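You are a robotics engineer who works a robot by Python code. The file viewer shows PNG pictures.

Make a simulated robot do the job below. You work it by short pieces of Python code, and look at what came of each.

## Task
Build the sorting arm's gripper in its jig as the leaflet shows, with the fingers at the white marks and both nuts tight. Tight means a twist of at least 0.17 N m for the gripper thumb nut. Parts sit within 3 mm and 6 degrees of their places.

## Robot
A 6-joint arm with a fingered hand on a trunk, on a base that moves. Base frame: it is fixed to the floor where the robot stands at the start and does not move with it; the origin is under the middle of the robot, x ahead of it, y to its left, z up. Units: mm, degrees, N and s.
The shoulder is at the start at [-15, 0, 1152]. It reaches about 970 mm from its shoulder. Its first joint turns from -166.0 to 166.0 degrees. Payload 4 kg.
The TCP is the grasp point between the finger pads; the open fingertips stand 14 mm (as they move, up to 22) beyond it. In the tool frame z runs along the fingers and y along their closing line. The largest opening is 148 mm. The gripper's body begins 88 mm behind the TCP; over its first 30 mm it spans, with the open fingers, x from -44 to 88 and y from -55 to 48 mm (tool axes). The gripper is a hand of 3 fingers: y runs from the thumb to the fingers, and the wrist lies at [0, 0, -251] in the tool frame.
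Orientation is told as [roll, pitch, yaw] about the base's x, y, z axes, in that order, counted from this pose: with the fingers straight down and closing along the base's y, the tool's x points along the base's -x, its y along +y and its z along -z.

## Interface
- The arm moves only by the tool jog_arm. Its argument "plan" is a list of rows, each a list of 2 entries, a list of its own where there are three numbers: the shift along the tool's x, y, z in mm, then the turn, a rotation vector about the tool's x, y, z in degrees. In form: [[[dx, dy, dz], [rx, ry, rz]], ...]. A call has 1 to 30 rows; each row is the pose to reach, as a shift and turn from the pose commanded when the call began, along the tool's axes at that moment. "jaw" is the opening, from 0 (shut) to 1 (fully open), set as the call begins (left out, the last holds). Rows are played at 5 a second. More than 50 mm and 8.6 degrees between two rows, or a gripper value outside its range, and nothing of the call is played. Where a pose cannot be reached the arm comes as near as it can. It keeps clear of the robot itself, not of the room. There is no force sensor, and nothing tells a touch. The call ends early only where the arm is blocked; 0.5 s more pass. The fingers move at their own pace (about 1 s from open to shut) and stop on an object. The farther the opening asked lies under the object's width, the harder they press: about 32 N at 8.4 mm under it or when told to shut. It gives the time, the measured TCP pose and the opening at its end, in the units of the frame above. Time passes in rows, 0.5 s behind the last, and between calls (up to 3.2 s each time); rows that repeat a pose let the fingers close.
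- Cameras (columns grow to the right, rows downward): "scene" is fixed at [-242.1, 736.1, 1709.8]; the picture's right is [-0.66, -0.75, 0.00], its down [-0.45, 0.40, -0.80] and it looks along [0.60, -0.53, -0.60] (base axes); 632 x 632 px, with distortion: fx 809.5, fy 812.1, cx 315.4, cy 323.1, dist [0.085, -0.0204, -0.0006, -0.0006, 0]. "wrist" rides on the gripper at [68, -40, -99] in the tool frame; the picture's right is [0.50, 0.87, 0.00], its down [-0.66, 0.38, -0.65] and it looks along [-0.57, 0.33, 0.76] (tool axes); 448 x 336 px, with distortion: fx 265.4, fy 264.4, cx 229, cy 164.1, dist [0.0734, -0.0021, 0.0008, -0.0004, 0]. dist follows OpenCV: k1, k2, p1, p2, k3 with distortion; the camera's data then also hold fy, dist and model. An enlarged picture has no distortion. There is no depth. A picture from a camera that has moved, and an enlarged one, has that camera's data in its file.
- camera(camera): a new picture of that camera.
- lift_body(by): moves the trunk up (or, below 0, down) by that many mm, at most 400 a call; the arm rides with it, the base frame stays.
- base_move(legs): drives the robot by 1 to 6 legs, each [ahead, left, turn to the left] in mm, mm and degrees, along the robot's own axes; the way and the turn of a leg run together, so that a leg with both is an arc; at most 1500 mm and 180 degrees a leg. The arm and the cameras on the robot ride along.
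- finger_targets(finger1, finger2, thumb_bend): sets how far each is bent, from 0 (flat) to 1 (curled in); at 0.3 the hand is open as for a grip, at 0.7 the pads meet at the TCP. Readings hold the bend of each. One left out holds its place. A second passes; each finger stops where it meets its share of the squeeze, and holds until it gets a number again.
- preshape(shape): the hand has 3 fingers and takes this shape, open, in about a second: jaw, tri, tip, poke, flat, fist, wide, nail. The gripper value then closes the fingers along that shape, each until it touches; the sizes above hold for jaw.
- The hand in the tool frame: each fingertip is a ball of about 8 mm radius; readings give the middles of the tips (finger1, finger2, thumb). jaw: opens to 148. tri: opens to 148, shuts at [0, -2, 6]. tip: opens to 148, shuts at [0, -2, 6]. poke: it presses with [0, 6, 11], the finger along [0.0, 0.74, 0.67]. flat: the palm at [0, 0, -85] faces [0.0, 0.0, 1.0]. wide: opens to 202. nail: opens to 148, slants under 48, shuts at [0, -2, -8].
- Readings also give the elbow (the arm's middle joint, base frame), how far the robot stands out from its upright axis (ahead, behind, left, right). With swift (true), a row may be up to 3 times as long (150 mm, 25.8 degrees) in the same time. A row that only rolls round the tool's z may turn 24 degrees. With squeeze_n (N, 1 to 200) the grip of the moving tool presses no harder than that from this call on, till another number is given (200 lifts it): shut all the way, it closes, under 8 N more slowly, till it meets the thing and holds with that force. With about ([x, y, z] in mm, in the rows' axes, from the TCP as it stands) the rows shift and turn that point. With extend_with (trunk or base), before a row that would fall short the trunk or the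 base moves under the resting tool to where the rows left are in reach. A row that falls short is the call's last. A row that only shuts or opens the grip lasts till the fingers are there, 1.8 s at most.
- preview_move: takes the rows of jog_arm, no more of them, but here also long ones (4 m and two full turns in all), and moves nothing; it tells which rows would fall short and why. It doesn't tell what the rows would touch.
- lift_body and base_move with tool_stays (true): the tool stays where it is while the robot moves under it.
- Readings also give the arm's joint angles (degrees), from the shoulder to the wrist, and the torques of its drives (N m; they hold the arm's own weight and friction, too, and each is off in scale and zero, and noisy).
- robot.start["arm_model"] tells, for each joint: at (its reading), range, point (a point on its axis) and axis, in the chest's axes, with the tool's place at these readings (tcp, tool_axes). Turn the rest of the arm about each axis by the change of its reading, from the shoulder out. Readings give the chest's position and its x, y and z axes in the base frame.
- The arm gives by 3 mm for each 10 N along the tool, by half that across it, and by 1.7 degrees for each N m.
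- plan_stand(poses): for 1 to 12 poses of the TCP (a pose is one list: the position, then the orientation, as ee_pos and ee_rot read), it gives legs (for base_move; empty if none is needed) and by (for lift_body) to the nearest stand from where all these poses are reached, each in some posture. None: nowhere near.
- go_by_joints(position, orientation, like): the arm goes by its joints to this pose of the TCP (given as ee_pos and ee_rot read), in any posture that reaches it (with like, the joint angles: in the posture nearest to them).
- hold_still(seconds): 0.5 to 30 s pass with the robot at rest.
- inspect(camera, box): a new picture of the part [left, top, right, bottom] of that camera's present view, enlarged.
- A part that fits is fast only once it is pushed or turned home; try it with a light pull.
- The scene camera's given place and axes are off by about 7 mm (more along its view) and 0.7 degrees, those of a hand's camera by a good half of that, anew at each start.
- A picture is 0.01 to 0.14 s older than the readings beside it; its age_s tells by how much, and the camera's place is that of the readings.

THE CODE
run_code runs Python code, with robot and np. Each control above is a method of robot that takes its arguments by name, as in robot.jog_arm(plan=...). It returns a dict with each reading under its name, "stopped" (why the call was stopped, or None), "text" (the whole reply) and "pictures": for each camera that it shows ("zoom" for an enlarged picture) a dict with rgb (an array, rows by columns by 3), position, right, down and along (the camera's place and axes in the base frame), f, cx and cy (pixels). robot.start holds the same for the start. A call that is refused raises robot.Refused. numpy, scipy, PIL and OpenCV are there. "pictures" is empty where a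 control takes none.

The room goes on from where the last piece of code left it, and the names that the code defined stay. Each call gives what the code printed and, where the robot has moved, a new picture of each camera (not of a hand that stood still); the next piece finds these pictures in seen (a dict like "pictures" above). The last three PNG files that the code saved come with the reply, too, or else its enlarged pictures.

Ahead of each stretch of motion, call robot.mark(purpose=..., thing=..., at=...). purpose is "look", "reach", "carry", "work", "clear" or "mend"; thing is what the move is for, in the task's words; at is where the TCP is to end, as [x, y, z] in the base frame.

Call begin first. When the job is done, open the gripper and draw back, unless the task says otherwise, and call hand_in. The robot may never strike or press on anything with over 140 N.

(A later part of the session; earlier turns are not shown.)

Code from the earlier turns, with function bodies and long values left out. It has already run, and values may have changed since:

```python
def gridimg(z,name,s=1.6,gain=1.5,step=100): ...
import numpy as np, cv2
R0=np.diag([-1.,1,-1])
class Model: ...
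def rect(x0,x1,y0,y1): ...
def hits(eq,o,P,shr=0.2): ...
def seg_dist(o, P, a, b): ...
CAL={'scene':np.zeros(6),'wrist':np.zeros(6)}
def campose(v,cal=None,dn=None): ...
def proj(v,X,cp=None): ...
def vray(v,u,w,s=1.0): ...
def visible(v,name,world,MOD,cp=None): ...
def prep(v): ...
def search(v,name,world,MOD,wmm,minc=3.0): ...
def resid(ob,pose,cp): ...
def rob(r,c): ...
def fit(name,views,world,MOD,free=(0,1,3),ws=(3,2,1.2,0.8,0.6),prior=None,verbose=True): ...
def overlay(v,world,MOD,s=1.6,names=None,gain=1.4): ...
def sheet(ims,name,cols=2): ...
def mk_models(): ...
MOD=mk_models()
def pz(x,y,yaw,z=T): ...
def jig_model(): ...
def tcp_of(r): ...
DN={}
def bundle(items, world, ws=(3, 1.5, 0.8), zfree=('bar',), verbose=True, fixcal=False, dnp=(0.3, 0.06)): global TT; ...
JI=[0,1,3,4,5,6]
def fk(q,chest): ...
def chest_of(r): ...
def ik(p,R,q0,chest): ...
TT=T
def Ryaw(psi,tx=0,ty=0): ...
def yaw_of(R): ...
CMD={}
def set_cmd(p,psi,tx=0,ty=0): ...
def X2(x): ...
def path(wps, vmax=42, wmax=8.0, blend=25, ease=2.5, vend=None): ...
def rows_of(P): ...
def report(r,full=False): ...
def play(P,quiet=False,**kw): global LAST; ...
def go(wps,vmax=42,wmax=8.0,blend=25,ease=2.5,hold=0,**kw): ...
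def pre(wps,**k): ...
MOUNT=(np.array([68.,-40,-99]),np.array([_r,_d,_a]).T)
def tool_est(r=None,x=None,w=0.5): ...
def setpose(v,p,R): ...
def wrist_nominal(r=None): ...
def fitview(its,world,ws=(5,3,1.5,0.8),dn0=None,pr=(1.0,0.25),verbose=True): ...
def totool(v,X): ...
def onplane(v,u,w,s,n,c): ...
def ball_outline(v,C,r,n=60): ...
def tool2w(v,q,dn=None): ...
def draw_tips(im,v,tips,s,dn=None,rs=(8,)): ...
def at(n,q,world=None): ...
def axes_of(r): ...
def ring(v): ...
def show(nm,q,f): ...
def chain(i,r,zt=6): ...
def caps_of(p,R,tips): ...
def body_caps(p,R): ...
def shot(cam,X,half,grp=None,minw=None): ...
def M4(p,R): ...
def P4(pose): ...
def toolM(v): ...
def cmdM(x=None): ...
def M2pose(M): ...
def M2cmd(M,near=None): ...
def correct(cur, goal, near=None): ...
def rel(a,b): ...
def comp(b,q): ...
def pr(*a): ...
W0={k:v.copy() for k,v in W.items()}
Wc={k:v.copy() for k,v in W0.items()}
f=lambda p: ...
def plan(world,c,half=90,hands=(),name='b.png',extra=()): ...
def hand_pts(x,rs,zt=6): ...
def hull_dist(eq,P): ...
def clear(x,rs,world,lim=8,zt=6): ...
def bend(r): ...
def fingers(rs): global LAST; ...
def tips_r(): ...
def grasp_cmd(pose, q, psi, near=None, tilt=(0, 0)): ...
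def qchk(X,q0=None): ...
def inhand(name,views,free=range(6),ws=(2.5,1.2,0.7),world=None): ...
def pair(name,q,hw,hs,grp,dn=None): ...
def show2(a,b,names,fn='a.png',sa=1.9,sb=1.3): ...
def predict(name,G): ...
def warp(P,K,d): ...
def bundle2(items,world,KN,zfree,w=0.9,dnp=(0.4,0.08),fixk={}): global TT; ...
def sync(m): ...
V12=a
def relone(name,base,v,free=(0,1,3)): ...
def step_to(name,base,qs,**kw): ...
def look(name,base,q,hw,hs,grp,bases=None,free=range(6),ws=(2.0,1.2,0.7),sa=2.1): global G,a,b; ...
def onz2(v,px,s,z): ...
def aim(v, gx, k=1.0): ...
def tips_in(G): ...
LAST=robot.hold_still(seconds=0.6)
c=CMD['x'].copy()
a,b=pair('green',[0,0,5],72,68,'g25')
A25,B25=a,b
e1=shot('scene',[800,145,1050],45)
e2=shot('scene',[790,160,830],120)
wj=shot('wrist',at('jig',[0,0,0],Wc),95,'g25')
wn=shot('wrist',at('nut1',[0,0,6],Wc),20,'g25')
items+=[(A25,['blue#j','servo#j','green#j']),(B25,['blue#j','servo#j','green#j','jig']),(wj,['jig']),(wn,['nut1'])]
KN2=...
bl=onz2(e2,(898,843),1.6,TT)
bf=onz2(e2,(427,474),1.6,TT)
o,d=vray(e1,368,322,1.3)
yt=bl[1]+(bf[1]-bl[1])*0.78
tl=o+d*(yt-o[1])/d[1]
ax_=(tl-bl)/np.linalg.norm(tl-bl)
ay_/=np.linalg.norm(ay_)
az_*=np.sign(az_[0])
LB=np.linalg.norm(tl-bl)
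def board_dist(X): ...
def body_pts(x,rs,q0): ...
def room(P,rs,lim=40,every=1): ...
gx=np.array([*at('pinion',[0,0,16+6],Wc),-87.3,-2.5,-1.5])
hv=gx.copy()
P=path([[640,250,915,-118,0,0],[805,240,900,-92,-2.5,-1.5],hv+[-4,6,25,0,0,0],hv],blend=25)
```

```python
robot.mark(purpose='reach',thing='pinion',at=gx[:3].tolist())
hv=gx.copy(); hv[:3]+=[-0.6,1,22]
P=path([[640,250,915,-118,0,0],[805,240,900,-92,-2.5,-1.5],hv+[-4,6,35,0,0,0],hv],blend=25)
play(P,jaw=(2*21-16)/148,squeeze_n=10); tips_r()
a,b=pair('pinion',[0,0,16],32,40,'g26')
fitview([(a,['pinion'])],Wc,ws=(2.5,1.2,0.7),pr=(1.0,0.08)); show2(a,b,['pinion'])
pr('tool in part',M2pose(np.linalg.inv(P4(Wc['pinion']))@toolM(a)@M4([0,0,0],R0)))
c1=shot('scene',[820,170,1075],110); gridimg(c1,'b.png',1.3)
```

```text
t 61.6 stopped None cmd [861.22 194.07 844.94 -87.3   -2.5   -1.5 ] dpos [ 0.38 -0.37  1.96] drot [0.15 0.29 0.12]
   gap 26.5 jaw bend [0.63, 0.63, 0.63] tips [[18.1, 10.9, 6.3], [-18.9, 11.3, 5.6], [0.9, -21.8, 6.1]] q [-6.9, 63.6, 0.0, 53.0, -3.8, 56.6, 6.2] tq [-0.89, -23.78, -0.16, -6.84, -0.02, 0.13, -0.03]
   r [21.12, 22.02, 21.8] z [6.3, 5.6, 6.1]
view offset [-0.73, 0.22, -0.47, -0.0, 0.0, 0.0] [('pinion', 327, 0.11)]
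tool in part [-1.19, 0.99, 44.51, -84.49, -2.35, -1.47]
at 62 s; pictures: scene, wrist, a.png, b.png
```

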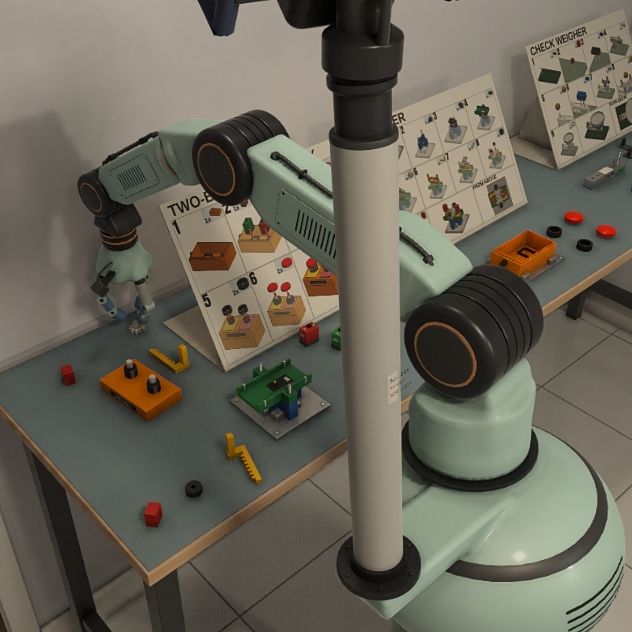

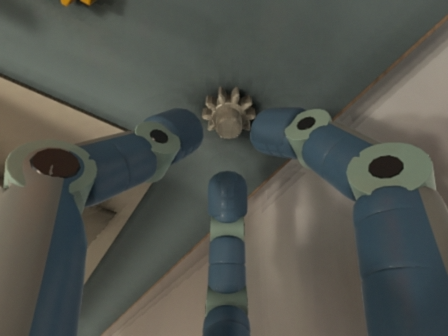

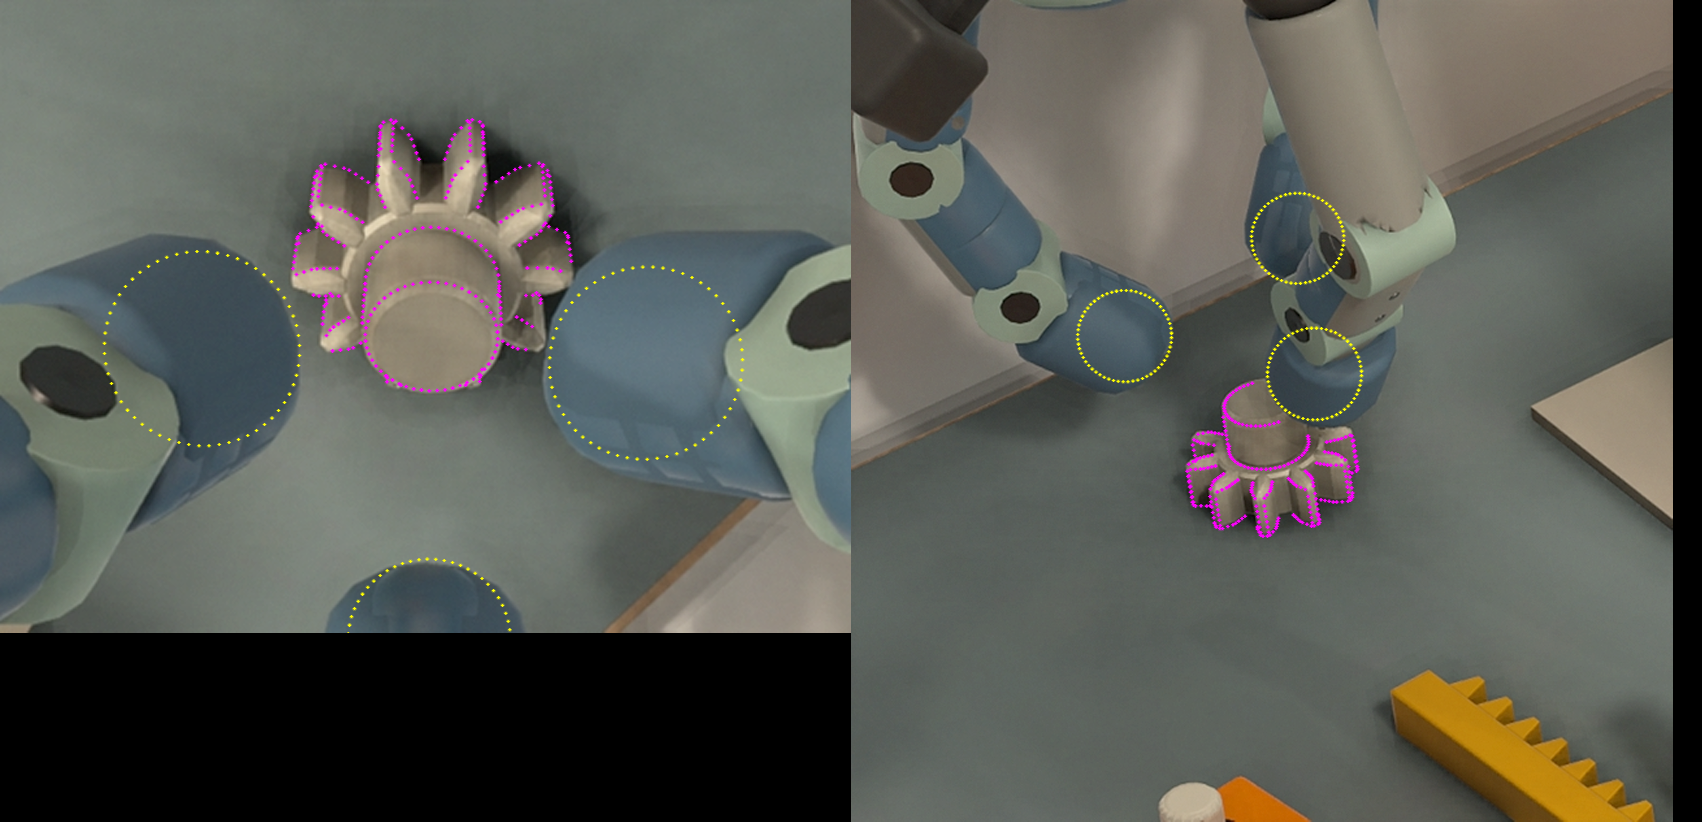

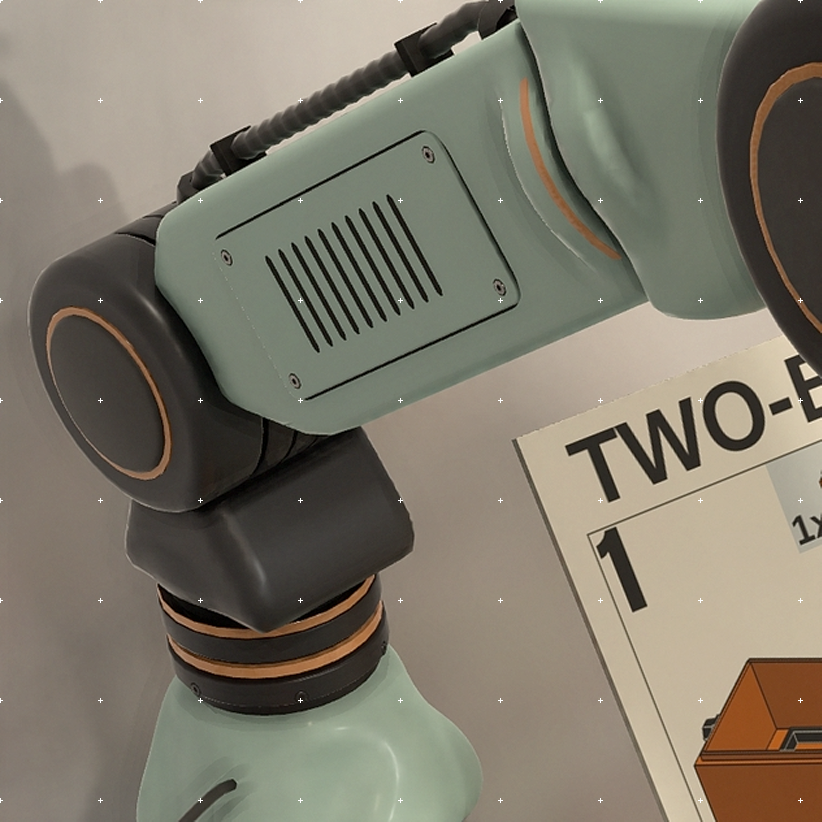

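```python
a['present']=['pinion']; items.append((a,['pinion']))
gx=np.array([*at('pinion',[-0.15,0.26,22.0],Wc),-87.3,-2.3,-1.3])
x=aim(a,gx); pr(x)
go([x],vmax=10)
a,b=pair('pinion',[0,0,12],30,36,'g27')
fitview([(a,['pinion'])],Wc,ws=(1.5,1.0,0.7),pr=(1.0,0.08)); show2(a,b,['pinion'])
G=np.linalg.inv(toolM(a))@P4(Wc['pinion']); pr('tool in part',M2pose(np.linalg.inv(G)@M4([0,0,0],R0))); tips_in(G)
```

```text
[862.22, 193.29, 822.43, -87.3, -2.3, -1.3]
t 62.9 stopped None cmd [862.22 193.29 822.43 -87.3   -2.3   -1.3 ] dpos [-0.42  0.31  1.87] drot [-0.23 -0.22  0.13]
   gap 26.5 jaw bend [0.63, 0.63, 0.63] tips [[18.1, 10.9, 6.3], [-18.9, 11.3, 5.6], [0.9, -21.8, 6.1]] q [-6.8, 66.2, 0.0, 51.4, -4.0, 55.6, 6.4] tq [-0.2, -23.87, -0.17, -6.87, 0.04, -0.01, -0.01]
view offset [-0.67, -0.12, -0.26, -0.0, 0.0, 0.0] [('pinion', 236, 0.09)]
tool in part [-0.49, 0.23, 22.16, -84.49, -2.34, -1.53]
tips in part [8.79, 19.03, 15.33] [12.7, -17.7, 17.64] [-22.11, -1.22, 15.54]
at 63 s; pictures: scene, wrist, a.png
```

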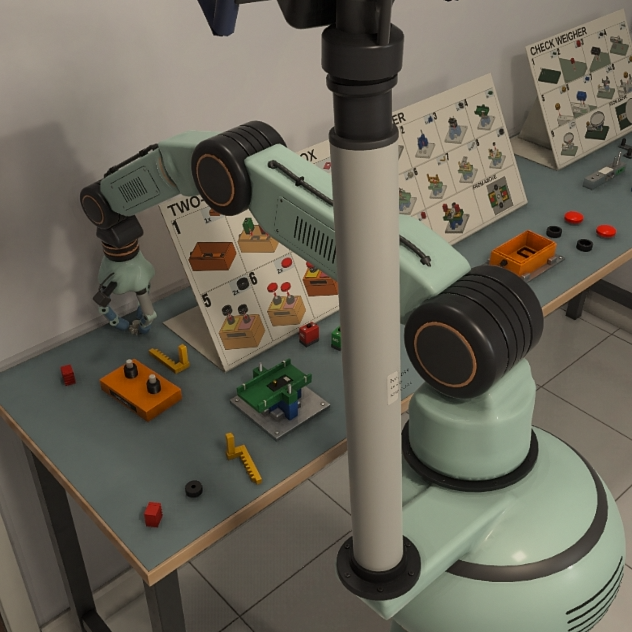

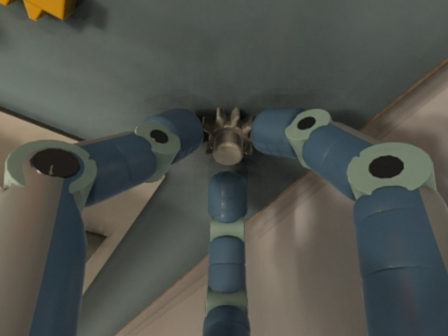

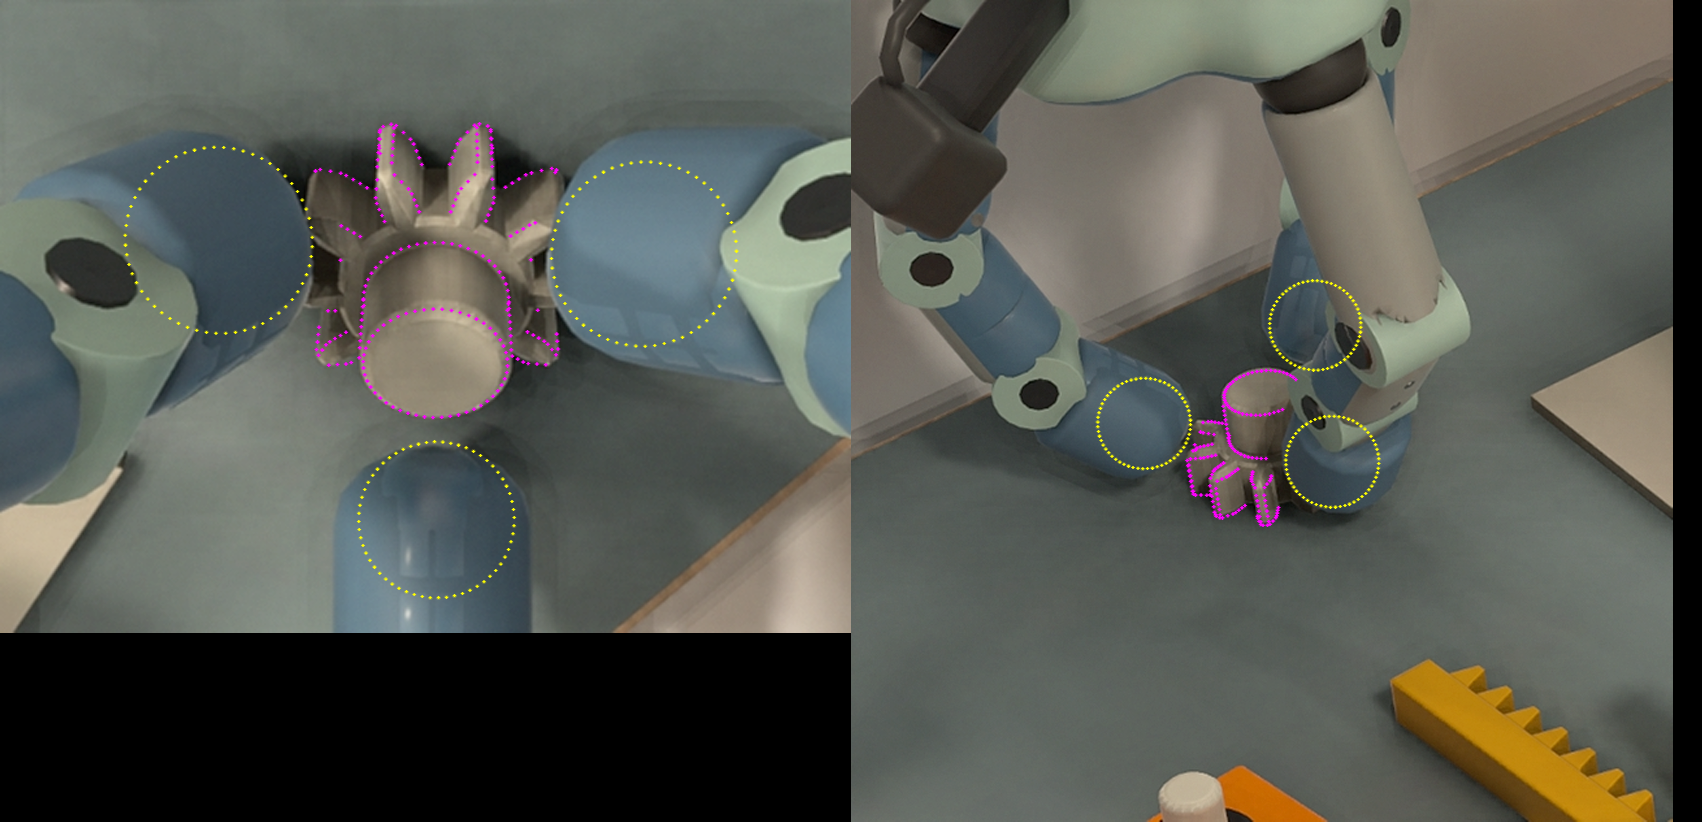

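```python
x=CMD['x'].copy(); x[2]-=0.6; x[0]+=0.2
play([x]*5,jaw=0,squeeze_n=10); tips_r()
a,b=pair('pinion',[0,0,12],26,32,'g28',DN['g27'])
G=inhand('pinion',[a,b],ws=(2,1.2,0.7)); tips_in(G); show2(a,b,['pinion'])
```

```text
t 64.6 stopped None cmd [862.42 193.29 821.83 -87.3   -2.3   -1.3 ] dpos [-0.82  0.31  2.47] drot [-0.23 -0.22  0.13]
   gap 12.4 jaw bend [0.68, 0.68, 0.67] tips [[10.8, 5.6, 5.4], [-10.0, 5.9, 4.7], [0.0, -13.8, 5.8]] q [-6.8, 66.2, 0.0, 51.4, -3.9, 55.7, 6.3] tq [-0.18, -22.0, -0.12, -6.54, 0.03, 0.05, -0.02]
   r [12.15, 11.61, 13.8] z [5.4, 4.7, 5.8]
pinion [862.18, 192.6, 802.54, -0.28, -4.55, -4.59] n 165 mad 0.154
  tool in part [0.79, -0.89, 20.26, -86.91, 2.12, 3.19]
tips in part [5.5, 10.4, 15.0] [6.94, -10.37, 14.85] [-13.29, -1.43, 15.21]
at 65 s; pictures: scene, wrist, a.png
```

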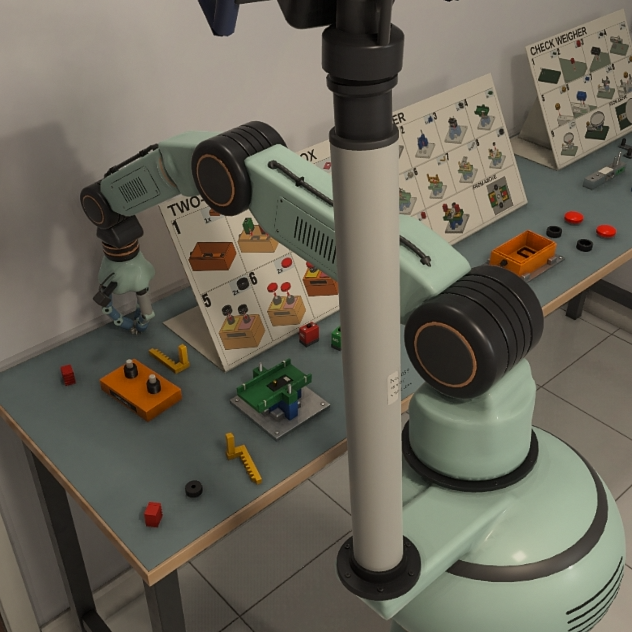

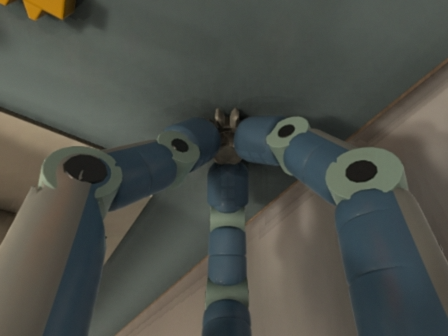

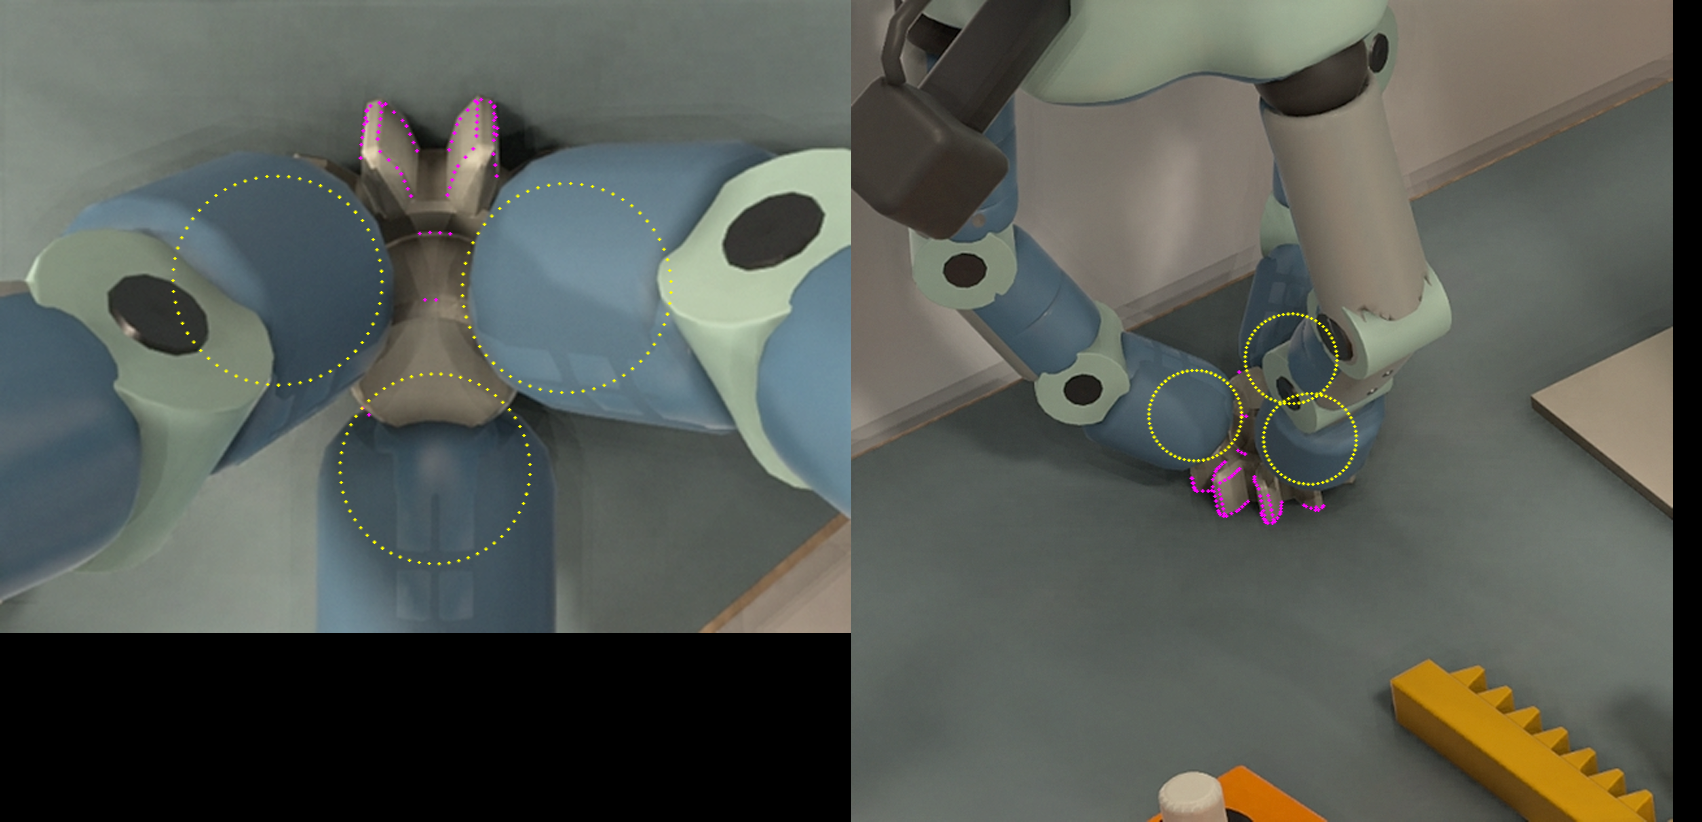

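```python
robot.mark(purpose='carry',thing='pinion',at=[533,136,871])
G0=np.linalg.inv(toolM(a))@P4(np.array([862.3,192.8,TT,-1,0,0]))
x=CMD['x'].copy(); x[:3]+=[-1.5,2,19]
go([x],vmax=10); tips_r(); predict('pinion',G0)
def slim(v,r=10.0): v['caps']=[(p,q,r if i<9 and i%3==0 else s) for i,(p,q,s) in enumerate(v['caps'])]
a,b=pair('pinion',[0,0,10],22,26,'g29',DN['g27']); slim(a); slim(b)
G=inhand('pinion',[a,b],ws=(2,1.2,0.7)); tips_in(G); show2(a,b,['pinion'])
```

```text
t 65.8 stopped None cmd [860.92 195.29 840.83 -87.3   -2.3   -1.3 ] dpos [-0.12 -0.19  0.57] drot [-0.23 -0.22  0.13]
   gap 12.4 jaw bend [0.68, 0.68, 0.67] tips [[10.8, 5.6, 5.4], [-10.0, 5.9, 4.7], [0.0, -13.8, 5.8]] q [-7.0, 63.9, 0.0, 52.9, -4.0, 56.4, 6.5] tq [-0.29, -23.13, -0.14, -7.14, 0.03, 0.13, 0.0]
   r [12.15, 11.61, 13.8] z [5.4, 4.7, 5.8]
pinion [860.92, 194.58, 820.03, -0.2, -2.53, -2.62] n 242 mad 0.14
  tool in part [0.22, -0.42, 20.84, -87.01, 0.11, 1.21]
tips in part [5.13, 10.67, 15.36] [6.53, -10.09, 15.99] [-13.68, -1.13, 15.33]
at 66 s; pictures: scene, wrist, a.png
```

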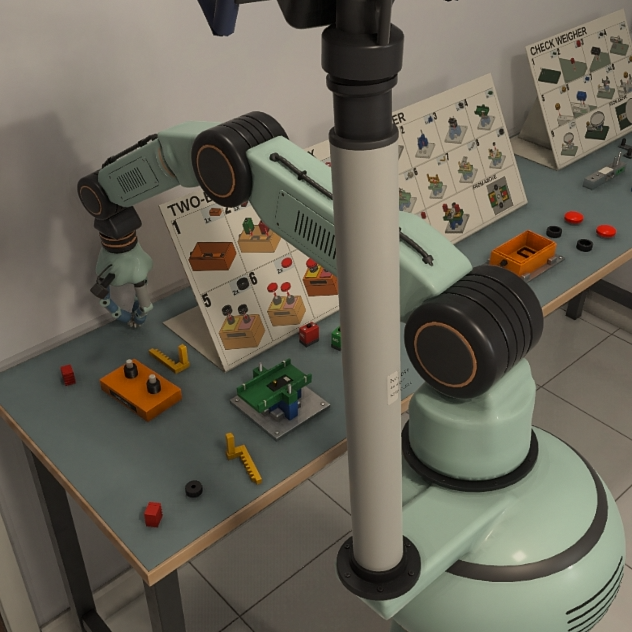

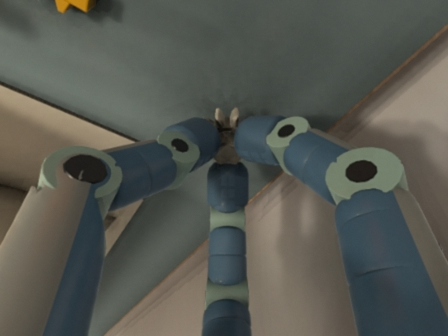

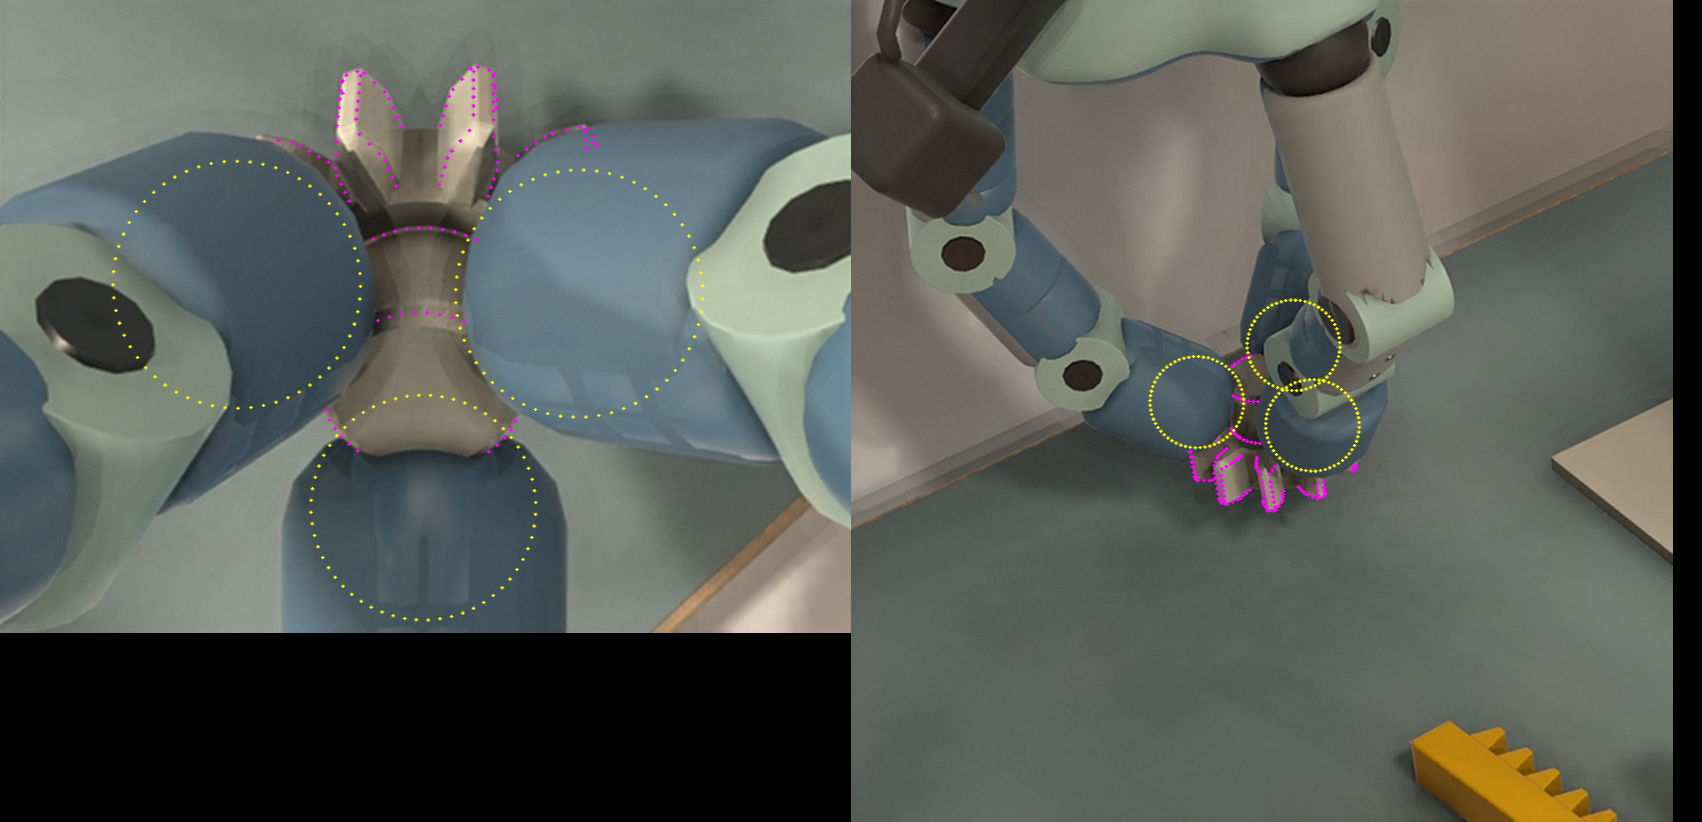

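```python
goal=comp(Wc['servo'],[0,0,48,0]); goal[3]=Wc['green'][3]+90+144; goal[4:]=0
x=M2cmd(P4(goal)@np.linalg.inv(G),57); x[:3]-=[0.2,0.4,0.8]; pr(x)
w3=x.copy(); w3[2]=912
P=path([[852,205,890,-85,-2.3,-1.5],[800,242,905,-72,-2,-1],[630,240,915,5,0,0],w3,x],blend=22); room(P,[12,12,14],lim=30,every=2)
```

```text
[533.33, 135.91, 881.51, 57.57, -0.79, -0.92]
[859.0, 198.0, 853.0, -87.0, -2.0, -1.0] [-7.0, 62.0, 54.0, -4.0, 57.0, 6.0] {'palm/w': 13, 'flange/b': 29, 'flange/w': 21, 'wrist/b': 29, 'wrist/w': 17, 'forearm/b': 25, 'f1/w': 27}
[823.0, 225.0, 898.0, -78.0, -2.0, -1.0] [-10.0, 53.0, 67.0, -4.0, 54.0, 0.0] {}
[779.0, 242.0, 906.0, -62.0, -2.0, -1.0] [-12.0, 46.0, 79.0, -4.0, 49.0, -13.0] {}
[744.0, 241.0, 908.0, -47.0, -1.0, -1.0] [-13.0, 42.0, 88.0, -4.0, 44.0, -28.0] {}
[710.0, 241.0, 910.0, -31.0, -1.0, -0.0] [-13.0, 38.0, 96.0, -4.0, 40.0, -43.0] {}
[675.0, 241.0, 912.0, -16.0, -1.0, -0.0] [-14.0, 34.0, 104.0, -3.0, 37.0, -58.0] {}
[641.0, 239.0, 914.0, 0.0, -0.0, -0.0] [-14.0, 30.0, 111.0, -3.0, 33.0, -73.0] {}
[610.0, 219.0, 914.0, 16.0, -0.0, -0.0] [-13.0, 27.0, 118.0, -3.0, 29.0, -90.0] {}
[582.0, 188.0, 914.0, 31.0, -0.0, -0.0] [-10.0, 24.0, 125.0, -3.0, 25.0, -108.0] {}
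[553.0, 157.0, 913.0, 47.0, -1.0, -1.0] [-6.0, 21.0, 131.0, -4.0, 21.0, -127.0] {}
[533.0, 136.0, 891.0, 58.0, -1.0, -1.0] [-3.0, 23.0, 135.0, -4.0, 15.0, -141.0] {}
[533.0, 136.0, 882.0, 58.0, -1.0, -1.0] [-3.0, 25.0, 135.0, -5.0, 14.0, -140.0] {}
at 66 s; pictures: none, as the robot has not moved
```

```python
play(P); tips_r(); predict('pinion',G)
def look2(name,base,q,hw,hs,grp,bases,free=range(6),ws=(2.0,1.2,0.7),wide=60,thin=10.0,prior=None):
    global G,a,b,aw
    a,b=pair(name,q,hw,hs,grp); aw=shot('wrist',at(name,q,Wc),wide,grp); slim(a,thin); slim(b,thin)
    fitview([(aw,bases),(a,bases)],Wc,ws=(2.0,1.2,0.7),pr=(0.8,0.08))
    Wc[name]=M2pose(toolM(a)@G); fit(name,[a,b],Wc,MOD,free=free,ws=ws,prior=prior); G=np.linalg.inv(toolM(a))@P4(Wc[name])
    pr('  tool in part',M2pose(np.linalg.inv(G)@M4([0,0,0],R0))); tips_in(G)
    show2(a,b,[name]+bases,sa=2.1); pr('rel',rel(Wc[name],Wc[base]))
look2('pinion','servo',[0,0,4],30,34,'g30',['servo','green','blue'])
```

```text
t 70.7 stopped None cmd [533.33 135.91 881.51  57.57  -0.79  -0.92] dpos [-0.33 -1.31  0.79] drot [-0.05  0.15  0.03]
   gap 12.6 jaw bend [0.68, 0.69, 0.67] tips [[11.7, 6.5, 5.4], [-10.2, 5.4, 5.5], [-0.2, -11.7, 4.2]] q [-2.9, 24.4, 0.0, 134.9, -4.8, 14.4, -139.9] tq [-0.49, -12.96, -0.19, -2.86, -0.02, -0.05, 0.03]
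   r [13.38, 11.53, 11.7] z [5.4, 5.5, 4.2]
view offset [0.49, -0.08, 0.66, -0.03, 0.02, 0.01] [('servo', 89, 0.16), ('green', 394, 0.19), ('blue', 88, 0.19), ('servo', 48, 0.08), ('green', 253, 0.21), ('blue', 60, 0.08)]
pinion [533.82, 135.13, 860.8, 141.81, -0.46, -1.42] n 253 mad 0.073
  tool in part [-0.37, -0.13, 21.76, -84.2, 0.67, -0.23]
tips in part [4.94, 12.23, 16.53] [6.06, -9.66, 16.17] [-11.97, -1.46, 17.5]
rel [0.71, 0.35, 47.33, -128.64, 1.42, -0.47]
at 71 s; pictures: scene, wrist, a.png
```

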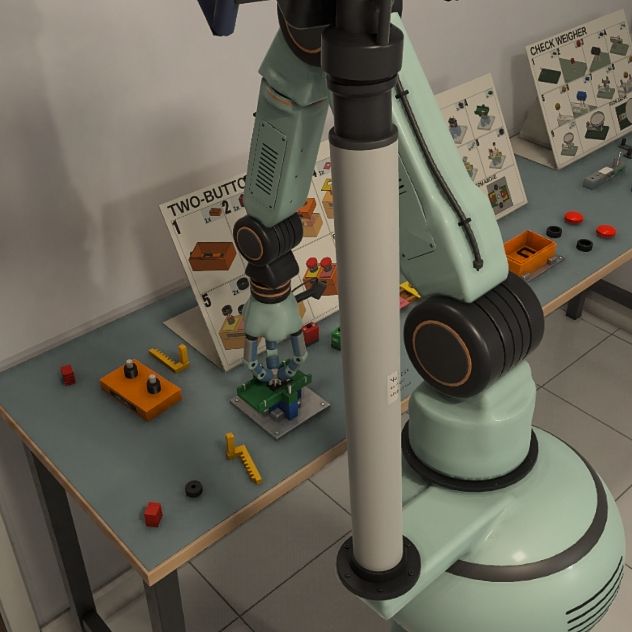

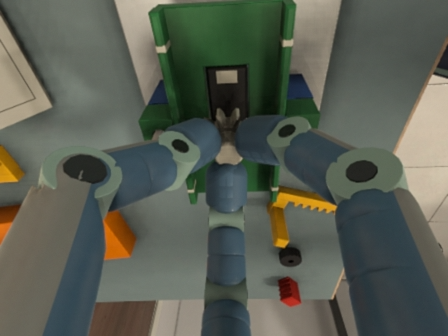

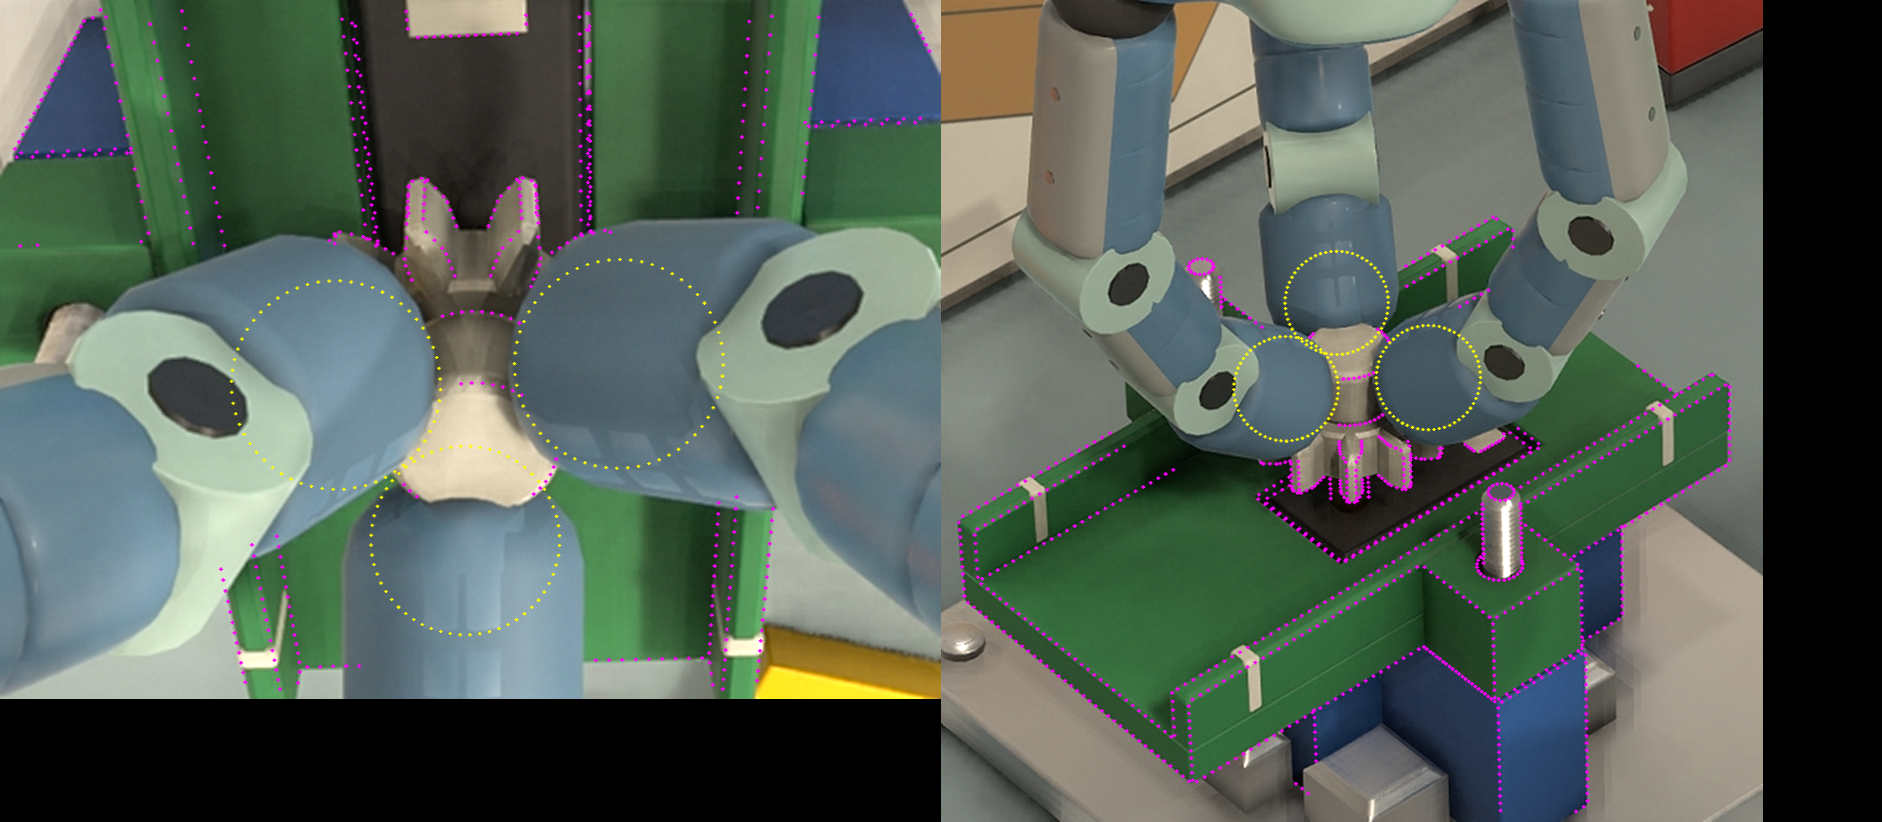

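```python
yw=Wc['green'][3]+90+144-Wc['servo'][3]
step_to('pinion','servo',[[0,0,46.2,yw,0,0],[0,0,40.5,yw,0,0]],vmax=2.5)
look2('pinion','servo',[0,0,4],30,34,'g31',['servo','green','blue'])
```

```text
t 71.9 stopped None cmd [533.46 136.45 874.68  60.36  -0.35   0.48] dpos [-0.76  0.25  1.72] drot [ 0.15 -0.02 -0.06]
   gap 12.0 jaw bend [0.67, 0.69, 0.67] tips [[11.5, 5.7, 6.1], [-10.7, 5.6, 4.5], [-0.2, -11.7, 4.2]] q [-2.5, 25.8, 0.0, 133.9, -1.7, 15.1, -146.0] tq [0.01, -13.43, 0.13, -2.99, 0.13, -0.02, -0.04]
view offset [0.34, -1.08, -0.21, 0.0, 0.03, 0.05] [('servo', 85, 0.37), ('green', 380, 0.18), ('blue', 84, 0.13), ('servo', 55, 0.41), ('green', 208, 0.13), ('blue', 55, 0.06)]
pinion [533.32, 135.8, 853.28, 145.31, 0.95, -2.09] n 263 mad 0.096
  tool in part [-0.7, -0.56, 22.04, -84.93, 2.48, -1.43]
tips in part [4.1, 11.65, 16.58] [5.94, -10.52, 17.27] [-12.23, -1.61, 17.5]
rel [0.04, -0.14, 39.81, -125.14, 2.1, 0.94]
at 72 s; pictures: scene, wrist, a.png
```

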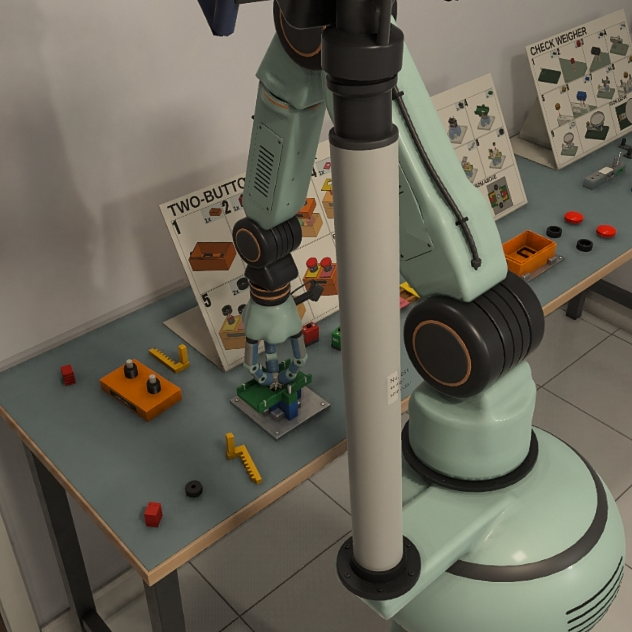

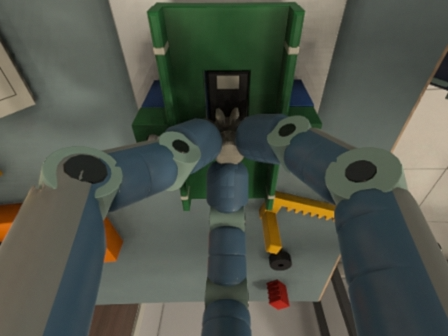

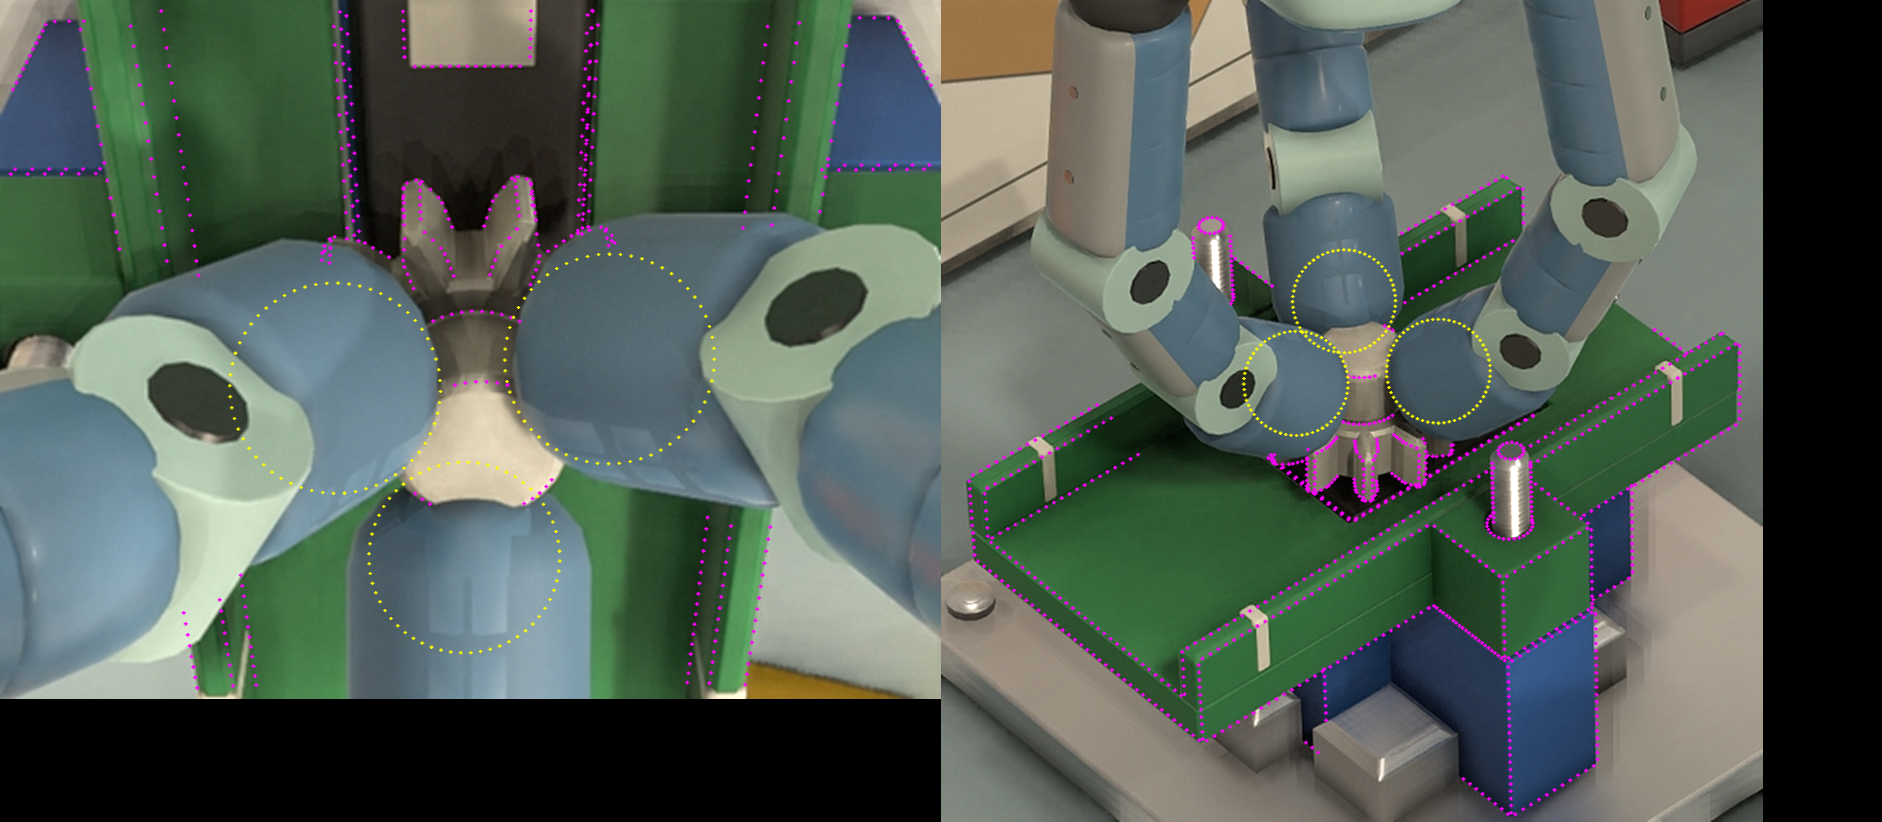

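```python
x=CMD['x'].copy(); x[2]-=6.6; x[3]-=0.7; x[0]+=0.1
go([x],vmax=2.5,ease=1.0); tips_r(); 
G=np.linalg.inv(M4(*tool_est()))@P4(comp(Wc['servo'],[0,0,35.4,yw,0,0])); predict('pinion',G)
look2('pinion','servo',[0,0,4],30,34,'g32',['servo','green','blue'])
```

```text
t 73.0 stopped None cmd [533.56 136.45 868.08  59.66  -0.35   0.48] dpos [ 0.24 -0.45  4.32] drot [-0.1   0.13  0.14]
   gap 12.0 jaw bend [0.67, 0.69, 0.67] tips [[12.1, 5.8, 5.4], [-10.7, 5.6, 4.5], [-0.2, -11.7, 4.2]] q [-2.6, 26.5, 0.0, 133.7, -2.3, 14.6, -144.8] tq [-0.04, -10.12, 0.02, -2.32, 0.01, -0.32, 0.03]
   r [13.38, 12.07, 11.7] z [5.4, 4.5, 4.2]
view offset [0.06, -0.4, 1.29, 0.01, 0.03, 0.06] [('servo', 81, 0.14), ('green', 374, 0.14), ('blue', 75, 0.1), ('servo', 66, 0.12), ('green', 187, 0.06), ('blue', 47, 0.02)]
pinion [533.7, 135.69, 849.51, 145.03, -1.23, -2.37] n 264 mad 0.118
  tool in part [-0.98, -0.27, 22.0, -85.22, 1.0, -2.89]
tips in part [4.05, 12.37, 17.07] [5.71, -10.38, 17.65] [-12.4, -1.36, 17.2]
rel [0.15, 0.23, 36.05, -125.42, 2.36, -1.25]
at 73 s; pictures: scene, wrist, a.png
```

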